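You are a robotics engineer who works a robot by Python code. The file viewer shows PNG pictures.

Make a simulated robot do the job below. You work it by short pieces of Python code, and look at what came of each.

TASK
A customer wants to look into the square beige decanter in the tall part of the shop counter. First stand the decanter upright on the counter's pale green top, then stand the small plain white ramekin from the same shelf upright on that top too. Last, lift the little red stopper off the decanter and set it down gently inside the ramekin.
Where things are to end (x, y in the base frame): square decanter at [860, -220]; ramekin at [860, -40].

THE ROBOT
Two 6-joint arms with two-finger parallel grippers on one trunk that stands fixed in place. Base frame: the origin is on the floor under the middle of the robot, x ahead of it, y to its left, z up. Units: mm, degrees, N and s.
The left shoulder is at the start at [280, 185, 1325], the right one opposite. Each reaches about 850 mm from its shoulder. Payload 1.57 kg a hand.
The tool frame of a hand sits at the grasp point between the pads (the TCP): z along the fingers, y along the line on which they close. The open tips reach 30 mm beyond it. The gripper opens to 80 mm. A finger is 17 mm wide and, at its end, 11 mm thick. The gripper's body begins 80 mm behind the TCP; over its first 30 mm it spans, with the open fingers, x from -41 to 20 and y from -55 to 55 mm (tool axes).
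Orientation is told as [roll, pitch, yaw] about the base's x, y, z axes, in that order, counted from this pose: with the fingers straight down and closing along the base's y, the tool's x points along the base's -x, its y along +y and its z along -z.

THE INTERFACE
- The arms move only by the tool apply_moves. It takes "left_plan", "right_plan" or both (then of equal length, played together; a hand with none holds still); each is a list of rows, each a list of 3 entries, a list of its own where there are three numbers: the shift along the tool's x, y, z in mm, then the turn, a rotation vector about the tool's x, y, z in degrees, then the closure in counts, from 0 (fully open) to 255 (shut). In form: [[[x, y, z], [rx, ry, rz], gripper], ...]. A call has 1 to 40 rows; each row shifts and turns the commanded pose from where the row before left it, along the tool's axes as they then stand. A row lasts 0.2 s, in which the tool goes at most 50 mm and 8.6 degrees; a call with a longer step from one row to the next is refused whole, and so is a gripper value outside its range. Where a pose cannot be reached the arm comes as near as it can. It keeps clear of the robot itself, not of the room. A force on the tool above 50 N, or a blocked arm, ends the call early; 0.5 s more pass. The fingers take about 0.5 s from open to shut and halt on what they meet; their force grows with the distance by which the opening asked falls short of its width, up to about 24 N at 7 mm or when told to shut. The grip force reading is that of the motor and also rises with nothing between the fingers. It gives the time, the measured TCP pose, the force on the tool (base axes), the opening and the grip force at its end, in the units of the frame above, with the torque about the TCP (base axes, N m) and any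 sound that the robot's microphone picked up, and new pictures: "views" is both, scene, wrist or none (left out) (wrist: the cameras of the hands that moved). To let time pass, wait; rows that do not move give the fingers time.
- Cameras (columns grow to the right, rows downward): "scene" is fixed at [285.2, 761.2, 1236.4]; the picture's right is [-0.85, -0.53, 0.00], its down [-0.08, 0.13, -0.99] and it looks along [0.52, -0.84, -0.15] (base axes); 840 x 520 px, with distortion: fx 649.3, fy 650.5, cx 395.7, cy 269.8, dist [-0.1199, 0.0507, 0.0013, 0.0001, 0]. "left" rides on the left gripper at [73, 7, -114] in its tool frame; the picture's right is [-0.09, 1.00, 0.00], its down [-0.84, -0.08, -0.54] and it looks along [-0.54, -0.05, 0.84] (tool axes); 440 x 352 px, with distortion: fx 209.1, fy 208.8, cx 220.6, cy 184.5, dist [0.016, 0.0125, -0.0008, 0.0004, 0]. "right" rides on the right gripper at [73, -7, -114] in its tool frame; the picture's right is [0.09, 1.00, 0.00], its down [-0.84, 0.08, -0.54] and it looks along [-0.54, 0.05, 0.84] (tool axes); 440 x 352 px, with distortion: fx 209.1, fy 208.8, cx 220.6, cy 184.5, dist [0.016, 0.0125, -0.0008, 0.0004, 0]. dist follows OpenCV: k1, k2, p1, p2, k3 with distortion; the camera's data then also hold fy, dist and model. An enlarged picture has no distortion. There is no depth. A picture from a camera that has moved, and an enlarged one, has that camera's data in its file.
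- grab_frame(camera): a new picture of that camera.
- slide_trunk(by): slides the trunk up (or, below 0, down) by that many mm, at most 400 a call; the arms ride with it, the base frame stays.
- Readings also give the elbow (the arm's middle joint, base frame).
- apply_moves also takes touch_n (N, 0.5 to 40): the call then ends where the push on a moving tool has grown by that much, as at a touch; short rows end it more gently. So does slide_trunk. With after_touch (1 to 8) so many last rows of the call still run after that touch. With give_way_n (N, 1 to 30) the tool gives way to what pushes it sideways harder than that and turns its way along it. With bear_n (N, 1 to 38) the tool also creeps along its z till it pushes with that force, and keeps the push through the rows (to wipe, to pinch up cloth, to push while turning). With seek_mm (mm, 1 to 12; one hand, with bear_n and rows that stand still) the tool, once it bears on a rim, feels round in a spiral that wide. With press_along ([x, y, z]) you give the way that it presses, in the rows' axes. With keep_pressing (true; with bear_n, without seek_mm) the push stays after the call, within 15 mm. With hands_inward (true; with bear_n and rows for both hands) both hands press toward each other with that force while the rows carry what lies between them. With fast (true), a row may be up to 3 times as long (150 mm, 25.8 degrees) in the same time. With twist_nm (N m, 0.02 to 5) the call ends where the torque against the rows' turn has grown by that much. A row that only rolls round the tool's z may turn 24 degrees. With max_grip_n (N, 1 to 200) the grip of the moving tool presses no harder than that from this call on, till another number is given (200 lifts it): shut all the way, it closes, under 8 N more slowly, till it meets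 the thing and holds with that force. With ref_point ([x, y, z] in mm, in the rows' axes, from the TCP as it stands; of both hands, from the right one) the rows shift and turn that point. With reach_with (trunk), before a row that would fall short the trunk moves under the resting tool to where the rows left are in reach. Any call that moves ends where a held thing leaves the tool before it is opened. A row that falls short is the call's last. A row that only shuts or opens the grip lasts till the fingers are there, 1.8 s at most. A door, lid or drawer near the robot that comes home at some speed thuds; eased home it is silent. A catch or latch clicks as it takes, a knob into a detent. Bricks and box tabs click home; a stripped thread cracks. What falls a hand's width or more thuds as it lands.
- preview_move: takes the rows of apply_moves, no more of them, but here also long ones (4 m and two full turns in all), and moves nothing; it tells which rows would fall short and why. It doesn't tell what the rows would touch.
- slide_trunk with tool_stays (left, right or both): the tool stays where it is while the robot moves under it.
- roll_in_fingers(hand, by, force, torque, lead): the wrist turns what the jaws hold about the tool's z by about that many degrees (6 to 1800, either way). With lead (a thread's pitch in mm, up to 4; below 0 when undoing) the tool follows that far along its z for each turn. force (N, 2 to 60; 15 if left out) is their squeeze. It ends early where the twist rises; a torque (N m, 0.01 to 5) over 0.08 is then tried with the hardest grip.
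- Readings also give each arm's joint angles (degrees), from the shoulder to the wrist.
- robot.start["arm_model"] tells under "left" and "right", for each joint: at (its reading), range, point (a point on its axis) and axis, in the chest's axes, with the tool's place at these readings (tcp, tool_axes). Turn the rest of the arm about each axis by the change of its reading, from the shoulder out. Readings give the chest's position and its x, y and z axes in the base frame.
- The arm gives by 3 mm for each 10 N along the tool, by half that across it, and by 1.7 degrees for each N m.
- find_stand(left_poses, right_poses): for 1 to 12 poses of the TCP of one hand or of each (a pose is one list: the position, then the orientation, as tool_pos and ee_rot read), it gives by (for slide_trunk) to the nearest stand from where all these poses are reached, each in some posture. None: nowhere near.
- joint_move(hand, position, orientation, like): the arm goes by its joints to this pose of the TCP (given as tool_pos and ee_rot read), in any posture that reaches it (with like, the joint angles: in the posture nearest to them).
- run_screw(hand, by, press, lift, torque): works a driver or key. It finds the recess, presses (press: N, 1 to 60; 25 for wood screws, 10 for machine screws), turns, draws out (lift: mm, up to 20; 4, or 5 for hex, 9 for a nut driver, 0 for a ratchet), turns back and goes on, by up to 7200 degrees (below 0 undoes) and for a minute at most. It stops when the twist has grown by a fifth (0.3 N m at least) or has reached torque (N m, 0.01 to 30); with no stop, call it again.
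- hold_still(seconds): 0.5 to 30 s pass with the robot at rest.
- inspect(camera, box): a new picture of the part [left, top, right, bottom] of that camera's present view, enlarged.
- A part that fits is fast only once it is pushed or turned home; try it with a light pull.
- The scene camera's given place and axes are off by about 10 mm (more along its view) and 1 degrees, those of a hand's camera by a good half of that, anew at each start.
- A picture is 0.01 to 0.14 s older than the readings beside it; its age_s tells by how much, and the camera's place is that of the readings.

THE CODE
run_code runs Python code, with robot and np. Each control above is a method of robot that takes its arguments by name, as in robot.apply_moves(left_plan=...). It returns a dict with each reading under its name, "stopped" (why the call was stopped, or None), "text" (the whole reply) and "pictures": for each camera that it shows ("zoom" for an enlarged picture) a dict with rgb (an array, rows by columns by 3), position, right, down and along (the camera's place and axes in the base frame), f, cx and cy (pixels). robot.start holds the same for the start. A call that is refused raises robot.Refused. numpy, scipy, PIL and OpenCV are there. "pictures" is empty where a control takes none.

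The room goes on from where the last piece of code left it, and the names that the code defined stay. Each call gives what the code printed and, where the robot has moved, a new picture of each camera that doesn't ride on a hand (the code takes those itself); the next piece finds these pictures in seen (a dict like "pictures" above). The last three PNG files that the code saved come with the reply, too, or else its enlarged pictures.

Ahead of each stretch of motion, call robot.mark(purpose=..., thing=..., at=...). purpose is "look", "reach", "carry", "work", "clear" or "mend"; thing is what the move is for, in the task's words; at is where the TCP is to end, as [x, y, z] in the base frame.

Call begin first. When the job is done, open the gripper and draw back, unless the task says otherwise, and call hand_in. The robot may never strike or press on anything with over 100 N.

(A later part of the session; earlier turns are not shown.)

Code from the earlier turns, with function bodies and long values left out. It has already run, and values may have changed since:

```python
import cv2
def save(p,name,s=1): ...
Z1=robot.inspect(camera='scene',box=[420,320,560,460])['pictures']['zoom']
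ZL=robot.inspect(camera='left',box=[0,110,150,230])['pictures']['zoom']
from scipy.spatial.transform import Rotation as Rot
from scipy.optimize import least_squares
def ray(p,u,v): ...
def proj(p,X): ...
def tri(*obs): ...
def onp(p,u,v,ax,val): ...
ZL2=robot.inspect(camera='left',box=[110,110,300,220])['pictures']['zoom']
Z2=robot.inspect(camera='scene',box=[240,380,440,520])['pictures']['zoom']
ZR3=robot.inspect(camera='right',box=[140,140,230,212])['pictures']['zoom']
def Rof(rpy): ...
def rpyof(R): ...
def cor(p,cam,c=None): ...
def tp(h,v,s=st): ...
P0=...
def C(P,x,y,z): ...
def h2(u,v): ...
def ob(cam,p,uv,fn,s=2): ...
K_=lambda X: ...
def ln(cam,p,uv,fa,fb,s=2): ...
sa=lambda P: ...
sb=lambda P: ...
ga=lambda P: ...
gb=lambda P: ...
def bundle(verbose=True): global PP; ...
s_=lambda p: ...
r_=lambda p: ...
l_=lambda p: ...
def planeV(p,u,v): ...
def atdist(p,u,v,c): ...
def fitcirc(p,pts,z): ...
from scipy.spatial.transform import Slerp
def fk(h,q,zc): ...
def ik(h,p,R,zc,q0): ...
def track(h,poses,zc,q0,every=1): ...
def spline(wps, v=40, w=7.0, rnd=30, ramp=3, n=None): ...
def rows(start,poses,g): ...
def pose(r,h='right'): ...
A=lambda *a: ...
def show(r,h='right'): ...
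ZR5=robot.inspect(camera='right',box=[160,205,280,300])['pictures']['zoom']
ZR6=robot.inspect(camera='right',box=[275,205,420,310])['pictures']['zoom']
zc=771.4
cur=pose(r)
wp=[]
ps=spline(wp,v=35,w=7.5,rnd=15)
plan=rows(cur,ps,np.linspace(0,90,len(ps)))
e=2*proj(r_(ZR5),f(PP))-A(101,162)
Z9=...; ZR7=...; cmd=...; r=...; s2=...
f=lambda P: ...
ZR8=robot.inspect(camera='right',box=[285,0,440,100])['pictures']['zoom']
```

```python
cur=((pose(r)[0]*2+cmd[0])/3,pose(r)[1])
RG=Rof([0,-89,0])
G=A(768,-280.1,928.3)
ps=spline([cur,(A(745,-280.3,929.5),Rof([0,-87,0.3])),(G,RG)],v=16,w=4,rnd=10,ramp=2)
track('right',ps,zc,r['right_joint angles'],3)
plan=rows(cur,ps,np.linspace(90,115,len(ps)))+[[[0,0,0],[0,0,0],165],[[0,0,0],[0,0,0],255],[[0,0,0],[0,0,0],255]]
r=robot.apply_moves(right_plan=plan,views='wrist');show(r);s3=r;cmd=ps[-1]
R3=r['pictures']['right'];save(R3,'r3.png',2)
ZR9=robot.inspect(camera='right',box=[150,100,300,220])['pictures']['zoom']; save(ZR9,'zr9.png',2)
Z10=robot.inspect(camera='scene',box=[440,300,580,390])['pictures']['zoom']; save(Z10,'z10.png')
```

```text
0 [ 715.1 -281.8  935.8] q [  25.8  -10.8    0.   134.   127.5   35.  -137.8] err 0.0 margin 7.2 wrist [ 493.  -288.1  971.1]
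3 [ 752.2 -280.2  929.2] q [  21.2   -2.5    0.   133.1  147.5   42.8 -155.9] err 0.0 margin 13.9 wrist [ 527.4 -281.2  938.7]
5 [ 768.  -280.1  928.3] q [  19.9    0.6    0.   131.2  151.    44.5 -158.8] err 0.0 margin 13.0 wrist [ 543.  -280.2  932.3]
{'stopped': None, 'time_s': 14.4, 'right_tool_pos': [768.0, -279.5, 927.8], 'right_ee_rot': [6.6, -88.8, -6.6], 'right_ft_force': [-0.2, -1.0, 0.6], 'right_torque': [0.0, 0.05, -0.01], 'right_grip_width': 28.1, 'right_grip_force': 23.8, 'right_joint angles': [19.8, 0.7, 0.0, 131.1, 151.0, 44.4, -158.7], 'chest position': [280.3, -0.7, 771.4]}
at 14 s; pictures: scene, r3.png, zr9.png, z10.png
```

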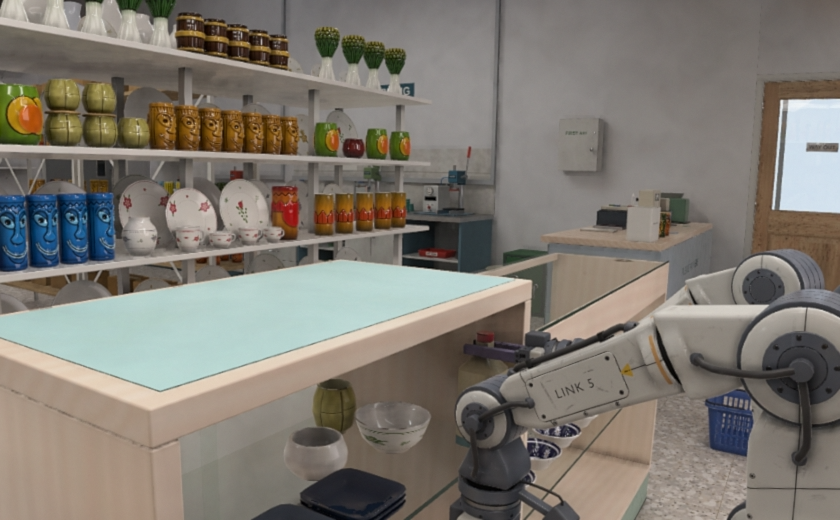

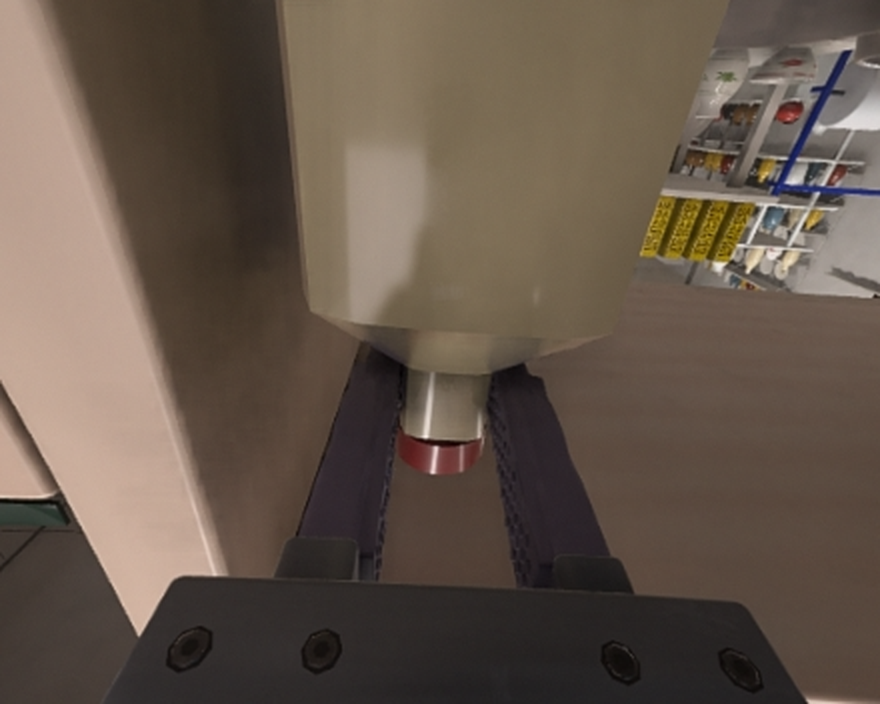

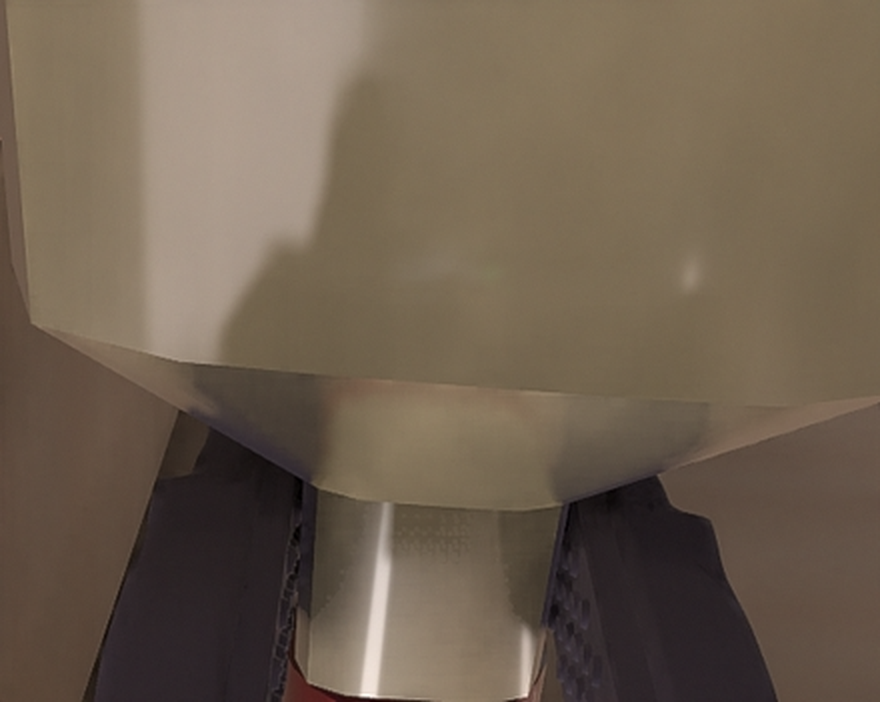

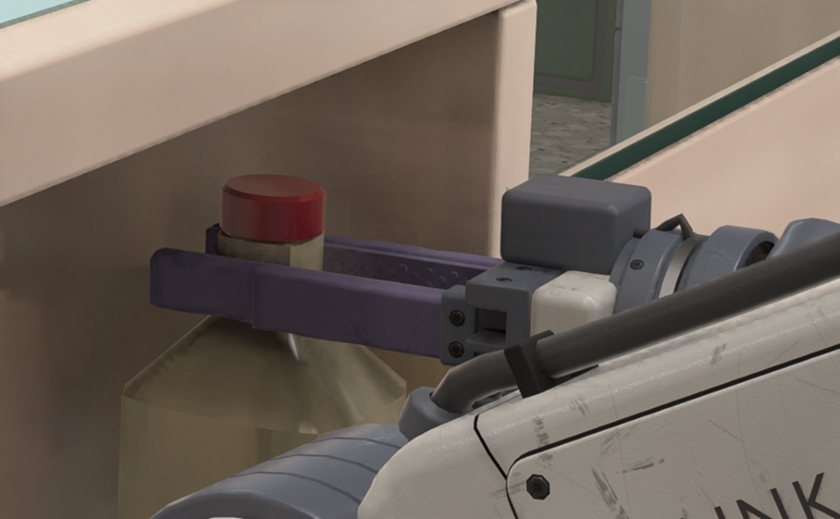

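```python
robot.mark(purpose='carry',thing='square beige decanter',at=[860,-220,1223])
ps=spline([cmd,(A(765,-278.5,944),RG)],v=8,ramp=2)
r=robot.apply_moves(right_plan=rows(cmd,ps,255),views='wrist');show(r);cmd=ps[-1]
R4=r['pictures']['right'];save(R4,'r4.png',2)
Z11=robot.inspect(camera='scene',box=[440,300,580,390])['pictures']['zoom']; save(Z11,'z11.png')
Rz=lambda a:Rot.from_euler('z',a,degrees=True).as_matrix()
ps=spline([cmd,(A(715,-279,951),Rz(3)@RG),(A(658,-287,960),Rz(18)@RG),(A(654,-294,1050),Rz(18)@RG),(A(656,-290,1254),Rz(15)@RG),(A(858,-221,1250),Rz(0)@RG),(A(860,-220,1232),RG)],v=32,w=5,rnd=30)
track('right',ps,zc,r['right_joint angles'])
plan=rows(cmd,ps,255);print(len(plan),robot.preview_move(right_plan=plan)['text'])
```

```text
{'stopped': None, 'time_s': 15.6, 'right_tool_pos': [764.4, -278.5, 943.2], 'right_ee_rot': [5.7, -88.7, -5.7], 'right_ft_force': [-0.7, 0.3, -4.8], 'right_torque': [0.01, -0.01, 0.01], 'right_grip_width': 28.1, 'right_grip_force': 23.8, 'right_joint angles': [19.8, -1.7, 0.0, 130.0, 149.1, 41.2, -156.1], 'chest position': [280.5, -0.7, 771.3]}
0 [ 757.7 -278.6  945. ] q [  20.7   -2.8    0.   131.1  147.4   42.  -155. ] err 0.0 margin 15.2 wrist [ 532.8 -280.4  949. ]
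1 [ 740.1 -278.7  947.5] q [  23.    -5.5    0.   133.4  142.7   43.1 -151.4] err 0.0 margin 12.5 wrist [ 515.2 -284.7  951.5]
2 [ 715.8 -279.7  951. ] q [  27.7   -8.8    0.   135.8  133.4   46.4 -144.5] err 0.0 margin 9.2 wrist [ 491.4 -295.8  955. ]
3 [ 694.6 -281.9  954.2] q [  34.   -10.4    0.   136.5  122.    52.6 -136.7] err 0.0 margin 7.6 wrist [ 472.  -314.6  958.2]
4 [ 675.9 -284.5  957.2] q [  40.5  -10.5    0.   136.   112.1   60.6 -131. ] err 0.0 margin 7.5 wrist [ 457.  -336.2  961.2]
5 [ 661.9 -287.1  967.8] q [  45.1  -10.9    0.   134.   105.3   66.2 -126.1] err 0.0 margin 7.1 wrist [ 446.7 -352.3  971.8]
6 [ 656.6 -289.5  992.5] q [  46.9  -12.5    0.   130.1  101.3   67.5 -119.6] err 0.0 margin 5.5 wrist [ 442.6 -359.1  996.5]
7 [ 655.2 -291.9 1023.8] q [  47.6  -14.1    0.   125.1   98.2   66.9 -112.4] err 0.0 margin 3.9 wrist [ 441.2 -361.4 1027.8]
8 [ 654.3 -293.4 1055.2] q [  47.9  -15.2    0.   119.8   95.4   66.3 -105.5] err 0.0 margin 2.8 wrist [ 440.2 -362.3 1059.2]
9 [ 654.4 -293.3 1086.6] q [ 47.7 -15.9   0.  114.2  92.7  65.3 -98.6] err 0.0 margin 2.1 wrist [ 439.8 -360.8 1090.6]
10 [ 654.7 -292.7 1118. ] q [ 47.4 -16.1   0.  108.2  89.9  64.4 -91.9] err 0.0 margin 1.9 wrist [ 439.5 -358.4 1122. ]
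11 [ 655.  -292.1 1149.4] q [ 47.  -15.6   0.  101.6  86.9  63.7 -85. ] err 0.0 margin 2.4 wrist [ 439.3 -356.  1153.4]
12 [ 655.3 -291.4 1180.8] q [ 46.7 -14.6   0.   94.5  83.7  63.4 -78.1] err 0.0 margin 3.4 wrist [ 439.1 -353.7 1184.8]
13 [ 655.6 -290.8 1212.2] q [ 46.3 -13.    0.   86.6  80.3  63.5 -71. ] err 0.0 margin 5.0 wrist [ 438.9 -351.3 1216.2]
14 [ 659.2 -289.1 1240. ] q [ 45.  -10.9   0.   78.7  76.7  62.9 -64.3] err 0.0 margin 7.1 wrist [ 441.9 -347.1 1244. ]
15 [ 676.7 -282.9 1252.7] q [ 40.2  -9.    0.   74.   71.7  58.  -59.5] err 0.0 margin 9.0 wrist [ 457.9 -335.3 1256.7]
16 [ 705.7 -273.  1253. ] q [ 32.8  -7.1   0.   72.2  65.4  49.9 -55.6] err 0.0 margin 10.9 wrist [ 485.1 -317.1 1257. ]
17 [ 735.4 -262.9 1252.4] q [ 25.9  -4.4   0.   69.7  57.9  42.6 -50.3] err 0.0 margin 13.6 wrist [ 513.3 -298.4 1256.4]
18 [ 765.1 -252.7 1251.8] q [ 19.9  -1.1   0.   66.2  49.   36.7 -43.2] err 0.0 margin 16.9 wrist [ 541.8 -279.6 1255.8]
19 [ 794.9 -242.6 1251.2] q [ 14.6   3.    0.   61.5  38.1  32.4 -33.9] err 0.0 margin 21.0 wrist [ 570.7 -260.8 1255.2]
20 [ 824.6 -232.4 1250.7] q [ 10.1   8.    0.   55.4  25.7  30.2 -22.8] err 0.0 margin 26.0 wrist [ 599.9 -242.  1254.6]
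21 [ 848.4 -224.2 1246.7] q [  7.   12.1   0.   50.6  16.   29.2 -14.2] err 0.0 margin 30.1 wrist [ 623.5 -227.  1250.6]
22 [ 859.2 -220.4 1239.3] q [  5.7  13.3   0.   50.7  12.4  27.6 -11.1] err 0.0 margin 31.3 wrist [ 634.2 -220.3 1243.2]
23 [ 860. -220. 1232.] q [  5.6  12.4   0.   53.6  13.1  25.6 -12. ] err 0.0 margin 30.4 wrist [ 635.  -219.9 1235.9]
24 every row is in reach
at 16 s; pictures: scene, r4.png, z11.png
```

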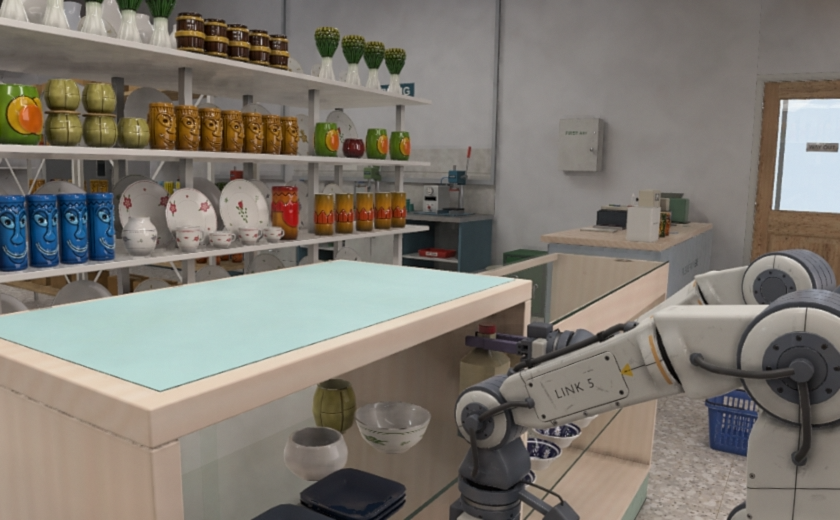

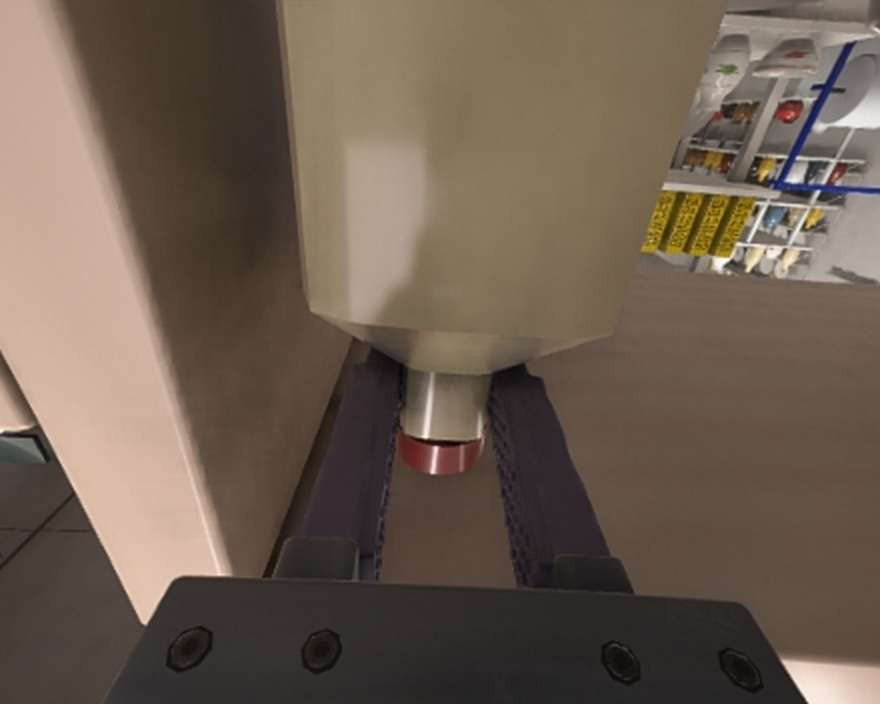

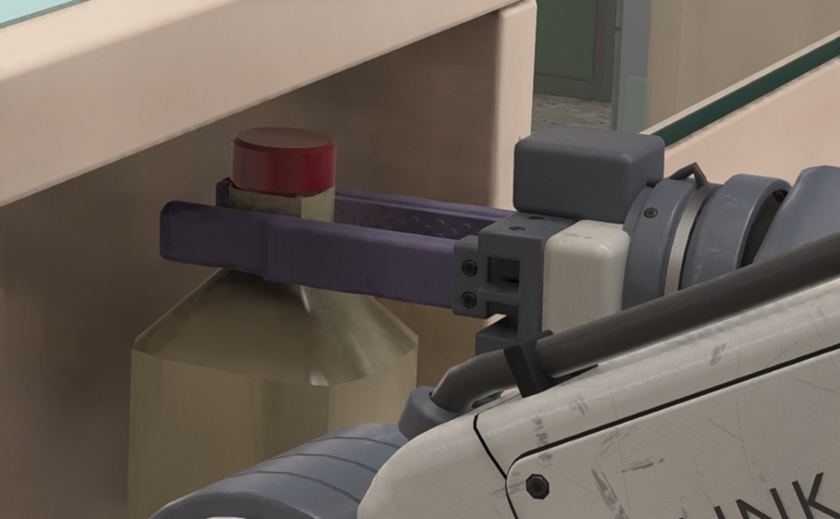

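```python
ps=spline([cmd,(A(715,-279,951),Rz(3)@RG),(A(658,-287,960),Rz(18)@RG),(A(654,-294,1050),Rz(18)@RG),(A(656,-290,1254),Rz(15)@RG),(A(858,-221,1250),Rz(0)@RG),(A(860,-220,1230),RG)],v=32,w=5,rnd=30)
r=robot.apply_moves(right_plan=rows(cmd,ps,255),views='wrist');show(r);cmd=ps[-1];s5=r
R5=r['pictures']['right'];save(R5,'r5.png',2)
Z12=robot.inspect(camera='scene',box=[330,150,570,310])['pictures']['zoom']; save(Z12,'z12.png')
Z13=robot.inspect(camera='scene',box=[350,230,490,320])['pictures']['zoom']; save(Z13,'z13.png')
```

```text
{'stopped': None, 'time_s': 21.0, 'right_tool_pos': [860.8, -220.3, 1228.9], 'right_ee_rot': [3.5, -88.9, -3.6], 'right_ft_force': [0.1, 0.5, -4.4], 'right_torque': [-0.01, -0.02, -0.01], 'right_grip_width': 28.1, 'right_grip_force': 24.1, 'right_joint angles': [5.6, 12.0, 0.0, 54.9, 13.2, 24.8, -12.1], 'chest position': [280.5, -0.7, 771.3]}
at 21 s; pictures: scene, r5.png, z12.png, z13.png
```

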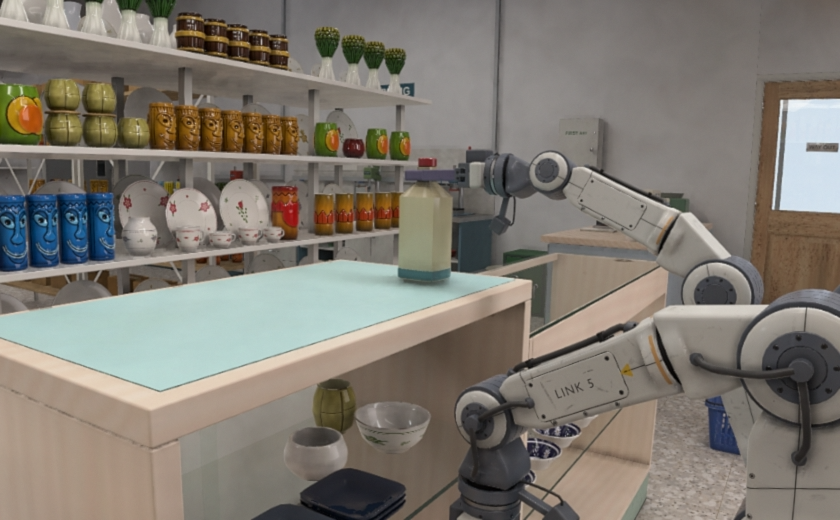

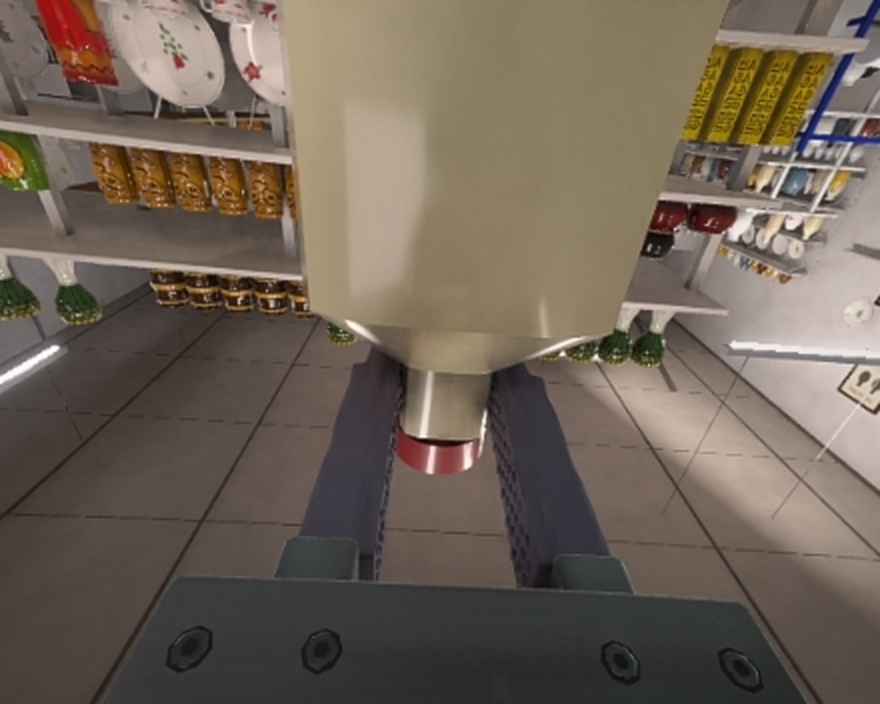

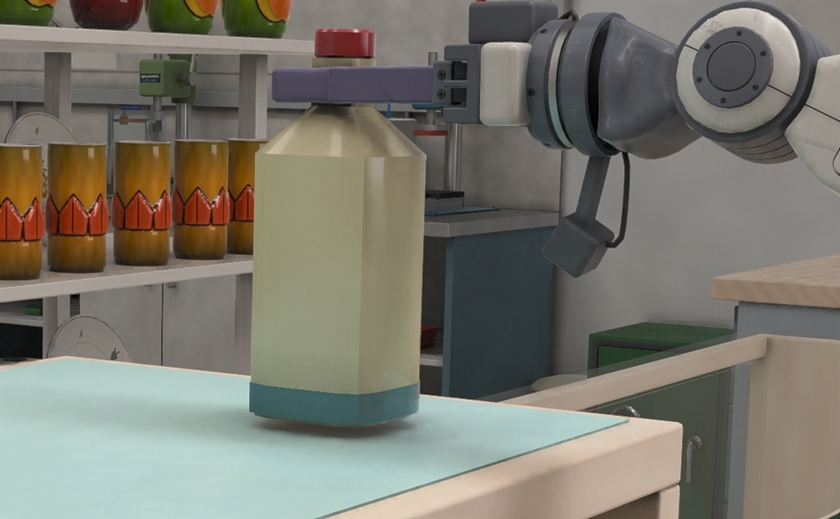

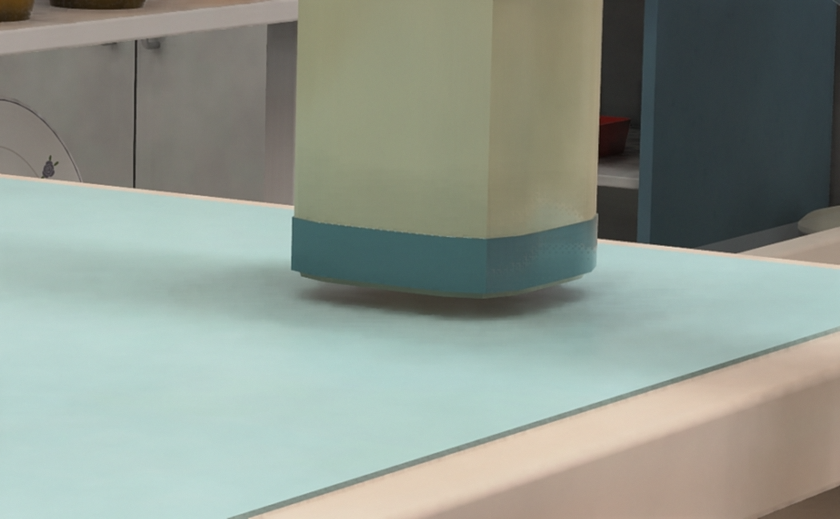

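```python
dz=np.cumsum([2,2,1.5,1,1,1,1,1,1,1,1])
ps=[(cmd[0]-A(0,0,d),cmd[1]) for d in dz]
r=robot.apply_moves(right_plan=rows(cmd,ps,255),touch_n=3.5);show(r);s6=r
Z13=robot.inspect(camera='scene',box=[330,150,570,310])['pictures']['zoom']; save(Z13,'z13.png')
Z14=robot.inspect(camera='scene',box=[250,410,390,500])['pictures']['zoom']; save(Z14,'z14.png')
```

```text
{'stopped': "stopped in row 8 (right hand): the force on the tool changed by as much as was asked; the commanded pose now lies on the row's line, as far along as the tool got", 'time_s': 23.1, 'right_tool_pos': [860.5, -219.3, 1222.1], 'right_ee_rot': [0.5, -88.9, -0.5], 'right_ft_force': [-0.9, 0.0, -3.0], 'right_torque': [-0.01, 0.0, -0.01], 'right_grip_width': 28.1, 'right_grip_force': 24.0, 'right_joint angles': [5.5, 11.4, 0.0, 57.1, 13.9, 23.3, -12.9], 'chest position': [280.4, -0.7, 771.3]}
at 23 s; pictures: scene, z13.png, z14.png
```

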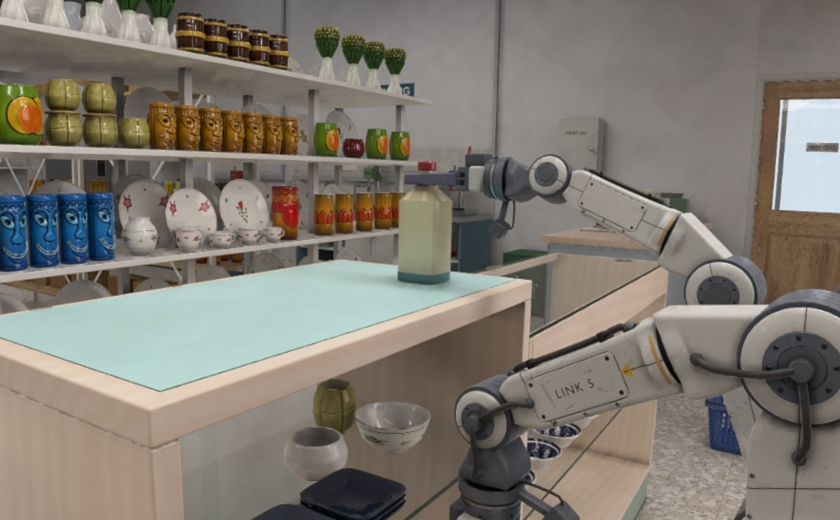

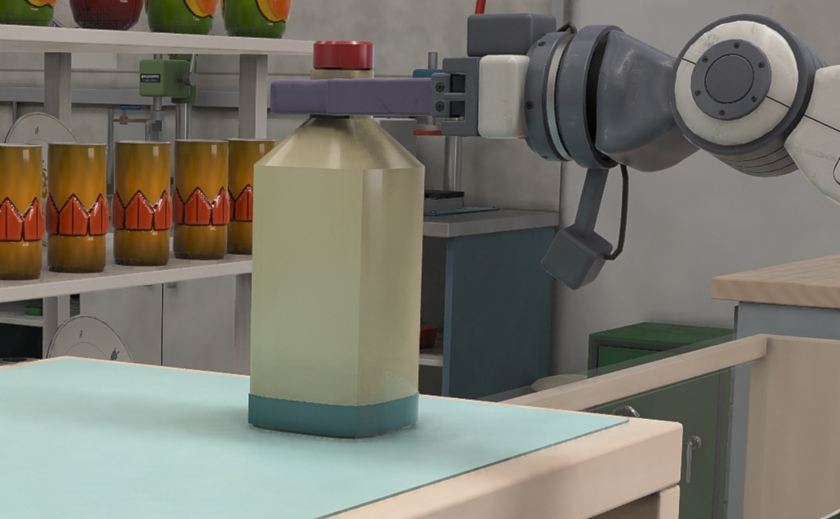

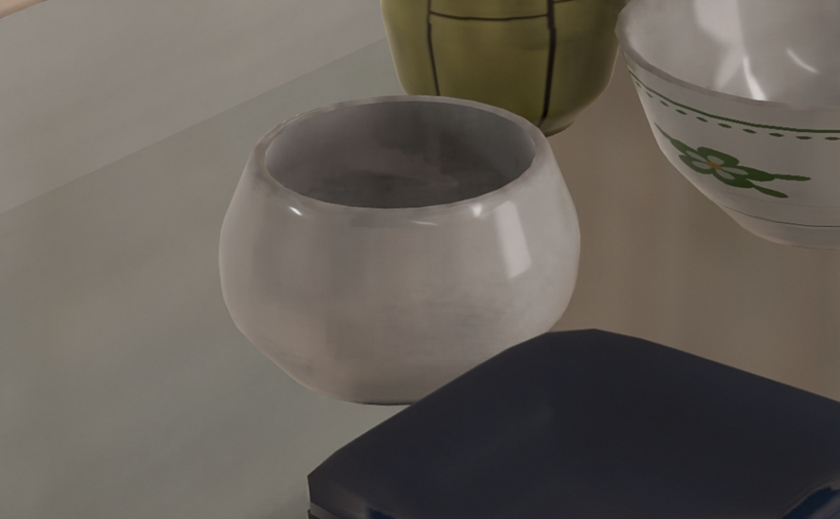

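```python
def fitrim(obs,x0):
    th=np.linspace(0,2*np.pi,1440)
    def res(c):
        X=np.stack([c[0]+c[3]*np.cos(th),c[1]+c[3]*np.sin(th),c[2]+0*th],1);out=[]
        for p,pts in obs:
            uv=proj(p,X)
            for a in pts:
                d=uv-np.array(a);i=np.argmin((d**2).sum(1));t=uv[(i+1)%1439]-uv[i-1];t/=np.linalg.norm(t);out.append(d[i,0]*t[1]-d[i,1]*t[0])
        return out
    s=least_squares(res,x0,diff_step=1e-5);return s.x,np.abs(s.fun).max()
inner=[(s_(Z14),[(265,158),(535,150),(400,100),(400,208),(310,115),(495,114),(310,195),(490,191)]),(r_(ZR8),[h2(481,363),h2(858,360),h2(670,339),h2(670,386)])]
RC,e=fitrim(inner,[932,-15,812,39]);print('inner rim',RC,e)
BC,e=fitrim([(s_(Z2),[(474,125),(752,124),(612,77),(615,181),(530,87),(700,90)]),(r_(ZR8),[h2(543,232),h2(250,158),h2(200,323),h2(420,302)])],[885,-167,813,68]);print('bowl',BC,e)
# profile from silhouette: largest radius at each height that stays within the outline
sil=np.array([(400,95),(450,98),(490,105),(525,118),(545,135),(560,172),(574,205),(580,235),(579,268),(570,300),(548,330),(500,372),(460,396),(410,405),(370,404),(335,398),(300,383),(270,358),(240,330),(224,295),(219,260),(224,220),(240,180),(256,145),(280,120),(310,107),(350,99)],np.float32)
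th=np.linspace(0,2*np.pi,90)
for z in np.arange(751,RC[2]+2,4):
    best=0
    for rr in np.arange(10,60,.25):
        uv=proj(s_(Z14),np.stack([RC[0]+rr*np.cos(th),RC[1]+rr*np.sin(th),z+0*th],1))
        if min(cv2.pointPolygonTest(sil,(float(a),float(b)),True) for a,b in uv)>-2.5: best=rr
        else: break
    print(z,best,end=' | ')
print()
print('plate near-left top corner',tri((s_(Z2),537,503),(r_(ZR6),*h2(779,347))))
print('plate near-right top corner',tri((s_(Z2),661,395),(l_(ZL2),*h2(338,272))))
for z in (778,784): print(z,[onp(s_(Z2),*uv,2,z) for uv in [(432,322),(465,320),(560,343),(654,382),(661,395),(537,503),(276,415)]])
```

```text
inner rim [933.7 -15.6 812.9  38.5] 6.117126224226003
bowl [ 887.9 -169.3  813.5   66.7] 5.133208525915699
751.0 31.5 | 755.0 36.0 | 759.0 40.0 | 763.0 43.75 | 767.0 47.25 | 771.0 49.25 | 775.0 50.75 | 779.0 51.25 | 783.0 51.75 | 787.0 51.25 | 791.0 50.75 | 795.0 49.5 | 799.0 48.0 | 803.0 46.5 | 807.0 44.75 | 811.0 43.0 | 
plate near-left top corner (array([739. , 106. , 791.9]), [1.1, 1.1])
plate near-right top corner (array([739. ,  22.1, 796.5]), [0.0, 0.0])
778 [array([872.9,  -7.2, 778. ]), array([862.5, -16.9, 778. ]), array([817. , -22.7, 778. ]), array([766.2, -16.4, 778. ]), array([758. ,  -8.7, 778. ]), array([751.5,  87. , 778. ]), array([873.2,  92.1, 778. ])]
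784 [array([865.2,   2.7, 784. ]), array([855. ,  -6.8, 784. ]), array([810.1, -12.6, 784. ]), array([759.9,  -6.3, 784. ]), array([751.9,   1.2, 784. ]), array([745.4,  95.7, 784. ]), array([865.5, 100.7, 784. ])]
at 23 s; pictures: none, as the robot has not moved
```

```python
def boxpts(x,y,z,n=5):
    return np.array([[a,b,c] for a in np.linspace(*x,n) for b in np.linspace(*y,n) for c in np.linspace(*z,n)])
def handpts(w):
    th=np.linspace(0,2*np.pi,24,endpoint=False)
    d={'finger':np.vstack([boxpts((-8.5,8.5),(s*w/2,s*(w/2+t)),z) for s in (1,-1) for t,z in ((11,(-5,30)),(16,(-80,-5)))]),
       'body':boxpts((-46,20),(-55,55),(-120,-80)),'cam':boxpts((62,96),(-30,16),(-152,-112)),
       'wrist':np.vstack([np.stack([40*np.cos(th),40*np.sin(th),z+0*th],1) for z in np.linspace(-225,-130,6)])}
    u=Rot.random(300,random_state=1).apply([0,0,46.]);d['wrist']=np.vstack([d['wrist'],u+[0,0,-225]])
    return d
def dbox(X,lo,hi):
    q=np.maximum(np.array(lo)-X,X-np.array(hi));return np.linalg.norm(np.maximum(q,0),axis=1)+np.minimum(q.max(1),0)
def dcyl(X,c,rr,z0,z1):
    q=np.stack([np.linalg.norm(X[:,:2]-c,axis=1)-rr,np.maximum(z0-X[:,2],X[:,2]-z1)],1);return np.linalg.norm(np.maximum(q,0),axis=1)+np.minimum(q.max(1),0)
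WORLD={'top':lambda X:dbox(X,(719,-370,1008),(1165,440,1046)),'shelf':lambda X:dbox(X,(738,-335,743),(1140,413,751)),'wall':lambda X:dbox(X,(719,-370,0),(1165,-334,1046)),
 'plates':lambda X:dbox(X,(735,-14,751),(868,260,792)),'bowl':lambda X:dcyl(X,BC[:2],68,751,814),
 'dec':lambda X:np.minimum(dbox(X,(821,-259,1045),(899,-181,1190)),dcyl(X,A(860,-220),17,1190,1251))}
def clear(ps,w,held=None,skip=(),thr=35):
    best={};ws=np.broadcast_to(w,len(ps))
    for i,(p,R) in enumerate(ps):
        H=handpts(ws[i])
        if held is not None: H['held']=held
        for k,X in H.items():
            Xw=X@R.T+p
            for n,f in WORLD.items():
                if (k,n) in skip: continue
                d=f(Xw).min()
                if d<best.get((k,n),(1e9,))[0]: best[(k,n)]=(round(float(d),1),i)
    print({k:v for k,v in best.items() if v[0]<thr})
def rimgrasp(c,psi=12,al=21,be=31,w0=14.5):
    psi,al,be=np.radians([psi,al,be]);t=A(np.cos(psi),np.sin(psi),0);n=A(np.sin(psi),-np.cos(psi),0);Z=A(0,0,1)
    d=n*np.sin(al)-Z*np.cos(al);m=n*np.cos(al)+Z*np.sin(al)
    z=t*np.cos(be)+d*np.sin(be);y=-m;R=np.stack([np.cross(y,z),y,z],1)
    span=17*np.sin(be)+(w0+8.5*np.cos(be)+2)/np.tan(be);s0=span/2-8.5*np.sin(be);sag=(span/2)**2/(2*42)
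    rim=A(*c[:3])+n*(c[3]+4.2)
    tip=rim+t*s0+d*w0-m*(4+sag)/2
    return tip-30*z,R
GR=rimgrasp(RC);print(GR[0],rpyof(GR[1]),GR[1][:,2])
cur=(A(860.2,-219.8,1222.3),RG)
Ry=lambda a:Rot.from_euler('y',a,degrees=True).as_matrix()
PRE=(GR[0]-75*GR[1][:,2],GR[1])
ps1=spline([cur,(A(795,-220,1226),RG)],v=25,ramp=2)
ps2=spline([ps1[-1],(A(735,-180,1195),Ry(14)@RG),(A(672,-112,1085),Ry(8)@Slerp([0,1],Rot.from_matrix([Ry(30)@RG,GR[1]]))(.5).as_matrix()),(A(672,-80,960),Ry(8)@GR[1]),(A(705,-62,872),Ry(4)@GR[1]),PRE],v=40,w=6,rnd=35)
q=track('right',ps1+ps2,zc,r['right_joint angles'])[-1]
track('right',[GR],zc,q)
clear(ps1,50);clear(ps2,50);clear([GR],32)
print(robot.preview_move(right_plan=rows(cur,ps1+ps2,100))['text'])
```

```text
[935.6 -53.3 811.8] [-36.7 -53.2  42.8] [ 0.9 -0.  -0.5]
0 [ 853.5 -219.8 1222.7] q [  5.7   9.8   0.   59.3  14.9  22.6 -13.9] err 0.0 margin 27.8 wrist [ 628.5 -219.7 1226.6]
1 [ 837.2 -219.9 1223.6] q [  6.    6.6   0.   63.3  16.2  21.9 -15.2] err 0.0 margin 24.6 wrist [ 612.2 -219.8 1227.5]
2 [ 818.  -219.9 1224.7] q [  6.4   2.9   0.   67.6  17.6  21.4 -16.6] err 0.0 margin 20.9 wrist [ 593.  -219.8 1228.6]
3 [ 801.7 -220.  1225.6] q [  6.7  -0.    0.   70.8  18.8  21.3 -17.7] err 0.0 margin 18.0 wrist [ 576.7 -219.9 1229.5]
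4 [ 795. -220. 1226.] q [  6.9  -1.2   0.   72.1  19.3  21.2 -18.2] err 0.0 margin 16.8 wrist [ 570.  -219.9 1229.9]
5 [ 789.3 -216.2 1223.1] q [  6.3  -2.1   0.   72.5  16.4  22.7 -15.4] err 0.0 margin 15.9 wrist [ 564.5 -216.1 1232.2]
6 [ 775.6 -207.1 1216. ] q [ 4.6 -4.   0.  73.4 10.4 26.5 -9.7] err 0.0 margin 14.0 wrist [ 551.6 -207.  1237.6]
7 [ 753.8 -192.5 1204.6] q [ 1.7 -6.7  0.  74.2  3.1 33.1 -2.9] err 0.0 margin 11.3 wrist [ 532.7 -192.4 1246. ]
8 [ 733.3 -176.8 1187.8] q [-1.8 -8.9  0.  75.5 -2.5 39.5  1.5] err 0.0 margin 9.1 wrist [ 517.1 -177.4 1250. ]
9 [ 718.  -161.7 1165.4] q [ -5.4 -10.6   0.   77.9  -6.7  44.2   3.5] err 0.0 margin 7.4 wrist [ 508.2 -163.3 1246.5]
10 [ 704.2 -146.8 1141.2] q [ -9.3 -11.8   0.   80.3 -10.4  48.5   5.2] err 0.0 margin 6.2 wrist [ 502.3 -148.7 1240.5]
11 [ 690.4 -131.8 1117.1] q [-13.3 -12.6   0.   82.5 -13.9  52.8   6.9] err 0.0 margin 5.4 wrist [ 497.9 -133.2 1233.6]
12 [ 678.  -117.5 1091.7] q [-17.4 -13.3   0.   85.4 -17.   56.    8.7] err 0.0 margin 4.7 wrist [ 495.2 -117.6 1222.8]
13 [ 672.3 -105.9 1060.2] q [-20.5 -14.5   0.   91.8 -20.3  53.9  10.7] err 0.0 margin 3.5 wrist [ 493.8 -105.1 1197.2]
14 [ 672.   -96.4 1023.9] q [-22.7 -15.8   0.  100.4 -24.8  47.8  13.6] err 0.0 margin 2.2 wrist [ 493.   -95.6 1160.3]
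15 [672.2 -87.  987.4] q [-24.9 -16.3   0.  108.2 -30.4  42.   17.8] err 0.0 margin 1.7 wrist [ 492.3  -86.3 1122.6]
16 [677.  -78.5 951.5] q [-26.4 -15.3   0.  114.9 -38.1  35.9  25.2] err 0.0 margin 2.7 wrist [ 495.3  -77.9 1084.2]
17 [688.3 -71.1 916.5] q [-27.1 -12.6   0.  120.4 -49.6  29.6  37.9] err 0.0 margin 5.4 wrist [ 503.4  -70.6 1044.7]
18 [704.3 -64.6 885.4] q [-27.1  -8.4   0.  123.9 -65.3  24.9  54.7] err 0.0 margin 9.6 wrist [ 516.1  -64.1 1008.7]
19 [732.2 -60.6 868.6] q [-25.5  -2.8   0.  122.5 -77.2  22.1  66.4] err 0.0 margin 15.2 wrist [541.6 -60.2 988. ]
20 [769.1 -58.5 862.6] q [-23.2   3.3   0.  117.5 -82.8  20.   70.8] err 0.0 margin 21.3 wrist [576.6 -58.1 979. ]
21 [806.4 -56.5 857.1] q [-21.2   9.3   0.  111.7 -86.7  18.4  73.5] err 0.0 margin 27.3 wrist [612.1 -56.1 970.5]
22 [840.  -54.7 852.2] q [-19.7  14.7   0.  105.8 -88.5  17.2  74.4] err 0.0 margin 32.7 wrist [644.1 -54.3 962.8]
23 [861.2 -53.6 849.1] q [-18.9  18.2   0.  101.8 -88.7  16.6  74. ] err 0.0 margin 36.2 wrist [664.2 -53.1 957.9]
24 [869.9 -53.1 847.8] q [-18.6  19.6   0.  100.1 -88.5  16.4  73.6] err 0.0 margin 37.6 wrist [672.5 -52.7 955.9]
0 [935.6 -53.3 811.8] q [-16.1  32.2   0.   86.9 -87.5  14.2  71.3] err 0.0 margin 50.2 wrist [738.3 -52.8 919.9]
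{('finger', 'dec'): (7.9, 1)}
{('finger', 'top'): (11.6, 9), ('finger', 'plates'): (26.6, 18), ('finger', 'bowl'): (28.4, 19), ('finger', 'dec'): (22.0, 1), ('body', 'top'): (34.1, 15), ('wrist', 'top'): (25.0, 19)}
{('finger', 'shelf'): (29.9, 0), ('finger', 'plates'): (32.9, 0), ('finger', 'bowl'): (24.6, 0), ('body', 'plates'): (22.5, 0), ('cam', 'shelf'): (32.1, 0), ('cam', 'bowl'): (29.3, 0)}
every row is in reach
at 23 s; pictures: scene
```

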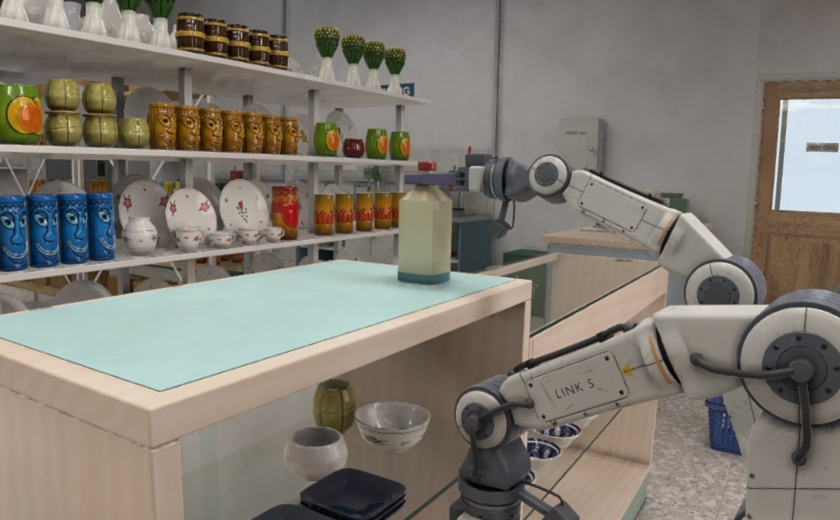

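```python
ps1=spline([cur,(A(795,-220,1225),RG)],v=25,ramp=2)
ps2=spline([ps1[-1],(A(730,-175,1195),Ry(17)@RG),(A(658,-100,1090),Ry(14)@Slerp([0,1],Rot.from_matrix([Ry(30)@RG,GR[1]]))(.5).as_matrix()),(A(661,-76,965),Ry(13)@GR[1]),(A(705,-62,876),Ry(3)@GR[1]),PRE],v=40,w=6,rnd=35)
qs=np.array(track('right',ps1+ps2,zc,r['right_joint angles'],4));print(qs[:,1].min())
clear(ps2,45)
pv=robot.preview_move(right_plan=rows(cur,ps1+ps2,100))['text'];print(pv)
if pv.startswith('every'):
    robot.mark(purpose='clear',thing='square beige decanter',at=[795,-220,1225])
    r=robot.apply_moves(right_plan=[[[0,0,0],[0,0,0],95]]+rows(cur,ps1,95));show(r)
    if not r['stopped']:
        robot.mark(purpose='reach',thing='small plain white ramekin',at=[float(x) for x in GR[0]])
        r=robot.apply_moves(right_plan=rows(ps1[-1],ps2,np.r_[np.linspace(95,150,6),[150]*(len(ps2)-6)]),views='wrist');show(r);cmd=ps2[-1];s7=r
        R7=r['pictures']['right'];save(R7,'r7.png',2)
        ZR10=robot.inspect(camera='right',box=[165,80,345,224])['pictures']['zoom']; save(ZR10,'zr10.png',2)
        Z15=robot.inspect(camera='scene',box=[265,370,445,490])['pictures']['zoom']; save(Z15,'z15.png')
```

```text
0 [ 853.5 -219.8 1222.6] q [  5.7   9.8   0.   59.3  15.   22.6 -14. ] err 0.0 margin 27.8 wrist [ 628.5 -219.7 1226.5]
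4 [ 795. -220. 1225.] q [  6.9  -1.3   0.   72.4  19.5  21.  -18.4] err 0.0 margin 16.7 wrist [ 570.  -219.9 1228.9]
8 [ 737.1 -179.3 1196.6] q [-1.3 -7.2  0.  71.7 -1.8 41.9  1.4] err 0.0 margin 10.8 wrist [ 521.1 -179.5 1259.7]
12 [ 676.6 -119.4 1117.1] q [-16.4 -10.4   0.   76.2 -14.2  63.3   7.6] err 0.0 margin 7.6 wrist [ 497.3 -120.8 1253.1]
16 [660.8 -80.7 989.2] q [-26.2 -15.3   0.  104.  -25.7  49.5  14. ] err 0.0 margin 2.7 wrist [ 493.7  -79.9 1139.9]
20 [732.  -60.6 871.9] q [-25.7  -3.2   0.  122.7 -79.   22.3  68.1] err 0.0 margin 14.8 wrist [539.7 -60.1 988.7]
24 [861.1 -53.6 849.3] q [-18.9  18.1   0.  101.8 -88.9  16.6  74.2] err 0.0 margin 36.1 wrist [664.1 -53.1 958. ]
25 [869.9 -53.1 847.8] q [-18.6  19.6   0.  100.1 -88.5  16.4  73.6] err 0.0 margin 37.6 wrist [672.5 -52.7 955.9]
-15.2506788210905
{('finger', 'top'): (25.0, 10), ('finger', 'plates'): (28.6, 19), ('finger', 'bowl'): (28.7, 20), ('finger', 'dec'): (21.2, 1), ('body', 'top'): (33.5, 16), ('wrist', 'top'): (25.0, 20)}
every row is in reach
{'stopped': None, 'time_s': 25.1, 'right_tool_pos': [795.2, -218.7, 1226.1], 'right_ee_rot': [1.4, -88.9, -1.4], 'right_ft_force': [-0.2, 0.1, 0.2], 'right_torque': [0.02, -0.03, -0.05], 'right_grip_width': 49.9, 'right_grip_force': 0.0, 'right_joint angles': [6.8, -1.3, 0.0, 72.2, 18.9, 21.2, -17.8], 'chest position': [280.4, -0.7, 771.4]}
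{'stopped': None, 'time_s': 29.8, 'right_tool_pos': [871.2, -53.7, 846.9], 'right_ee_rot': [-36.3, -53.0, 42.5], 'right_ft_force': [0.0, -0.4, 0.5], 'right_torque': [-0.02, 0.0, 0.0], 'right_grip_width': 32.6, 'right_grip_force': 0.1, 'right_joint angles': [-18.5, 19.8, 0.0, 99.8, -87.7, 16.3, 72.8], 'chest position': [280.4, -0.7, 771.4]}
at 30 s; pictures: scene, r7.png, zr10.png, z15.png
```

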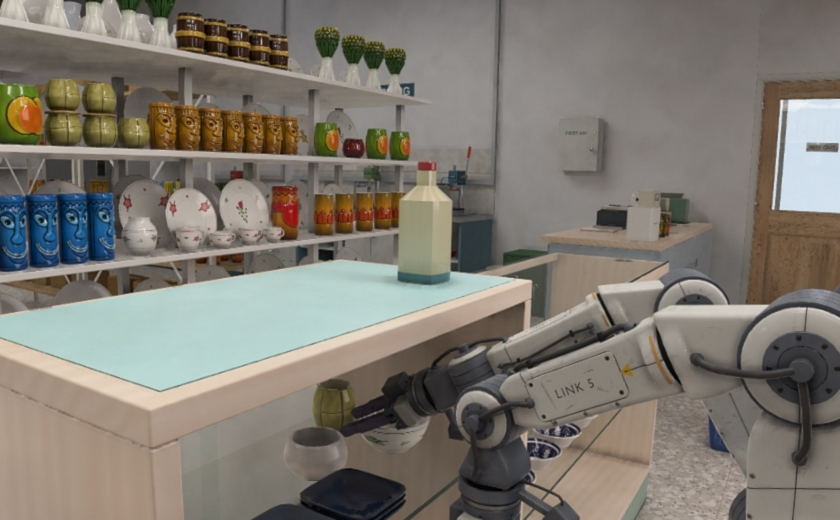

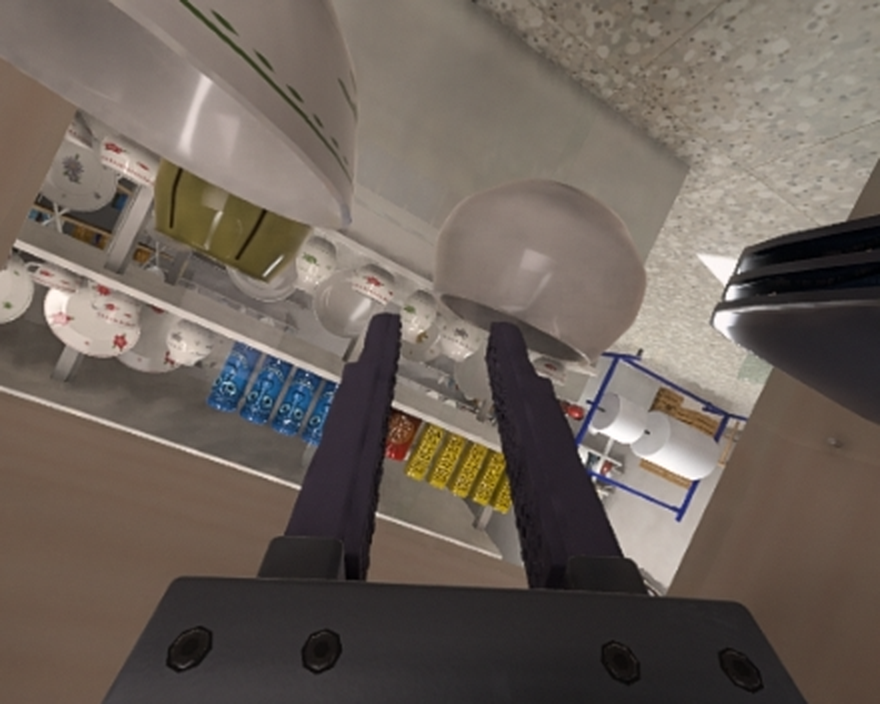

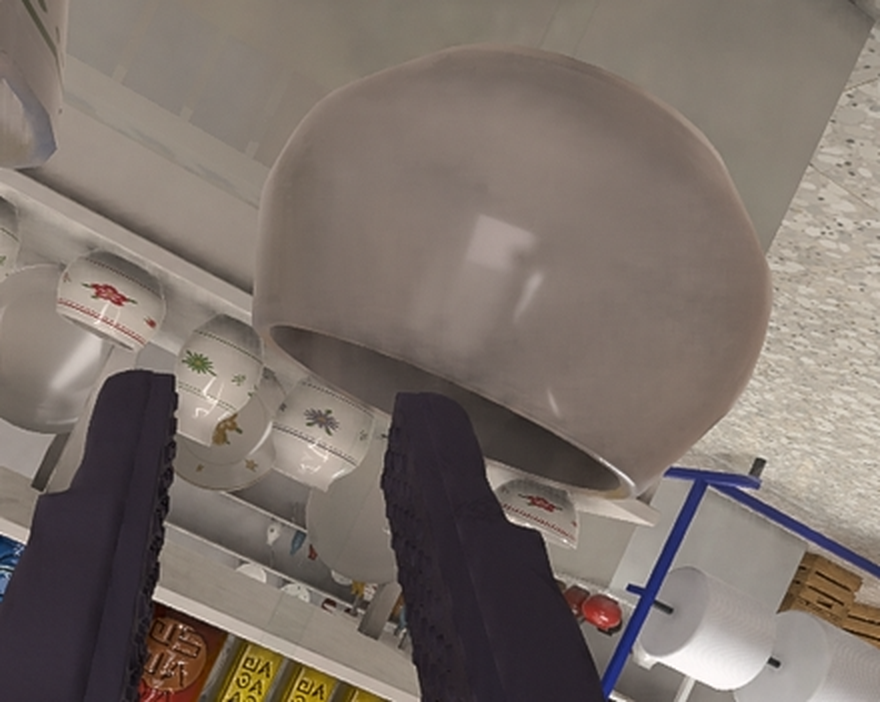

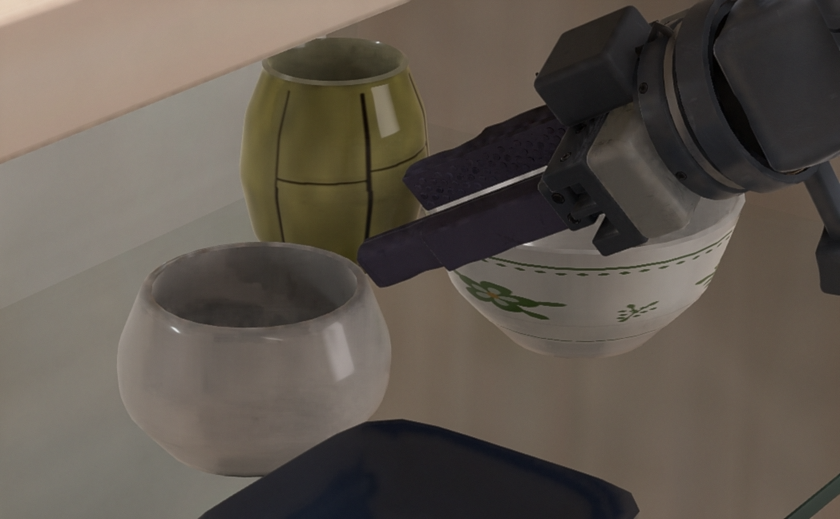

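```python
print('finger check',proj(s_(Z15),tp('right',[-8.5,-16.3,30],s7)),'seen (403,179)')
inner2=[inner[0],(r_(ZR10),[h2(269,331),h2(624,484),h2(400,361),h2(540,424),h2(350,400),h2(540,477)])]
RC,e=fitrim(inner2,[932,-15,812,39]);print('inner rim',RC,e)
print('plates far right corner',tri((r_(R7),*h2(712,322)),(s_(Z15),400,420)))
print([atdist(r_(ZR10),*h2(*uv),RC) for uv in [(254,330),(254,280),(258,220),(270,170),(636,495),(720,420),(760,350)]])
GR=rimgrasp(RC);print(GR[0])
prof=np.array([(0,0),(31,0),(40,8),(47,16),(51,24),(51.7,32),(50.7,40),(48,48),(44.7,56),(42.5,62),(38.5,62),(40,56),(43.5,48),(46,40),(47,32),(46,24),(42,16),(33,8),(25,5),(0,5)],np.float32)
def dram(X,c):
    rr=np.linalg.norm(X[:,:2]-c[:2],axis=1);return np.array([-cv2.pointPolygonTest(prof,(float(a),float(b)),True) for a,b in zip(rr,X[:,2]-(c[2]-62))])
for w,back in ((32.6,60),(32.6,45),(32.6,30),(32.6,15),(32.6,0),(14,0),(10,0)):
    o=[]
    for s in (1,-1):
        X=np.array([[a,s*(w/2+b),c] for a in np.linspace(-8.5,8.5,9) for b in (0,5,11) for c in np.linspace(-40,30,50)])
        o.append(dram((X-[0,0,back])@GR[1].T+GR[0],RC).min())
    print(w,back,np.round(o,1))
```

```text
finger check [397.1 179.7] seen (403,179)
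inner rim [934.  -16.3 812.   38.3] 1.7279522567901893
plates far right corner (array([847. ,   8.9, 793.3]), [1.4, 1.4])
[array([949.4, -55.1, 811.6]), array([951. , -59.3, 802.1]), array([952.7, -63.5, 790.4]), array([953.5, -65.5, 779.9]), array([918.7,  22.6, 810.7]), array([915.6,  30.5, 790.5]), array([915.1,  31.7, 774.7])]
[936.  -53.8 810.9]
32.6 60 [-1.2 22.4]
32.6 45 [-1.  15.1]
32.6 30 [-1.2 11.2]
32.6 15 [-1.  10.8]
32.6 0 [-1.2 10.8]
14 0 [-0.8  1.5]
10 0 [-1.4 -0.5]
at 30 s; pictures: none, as the robot has not moved
```

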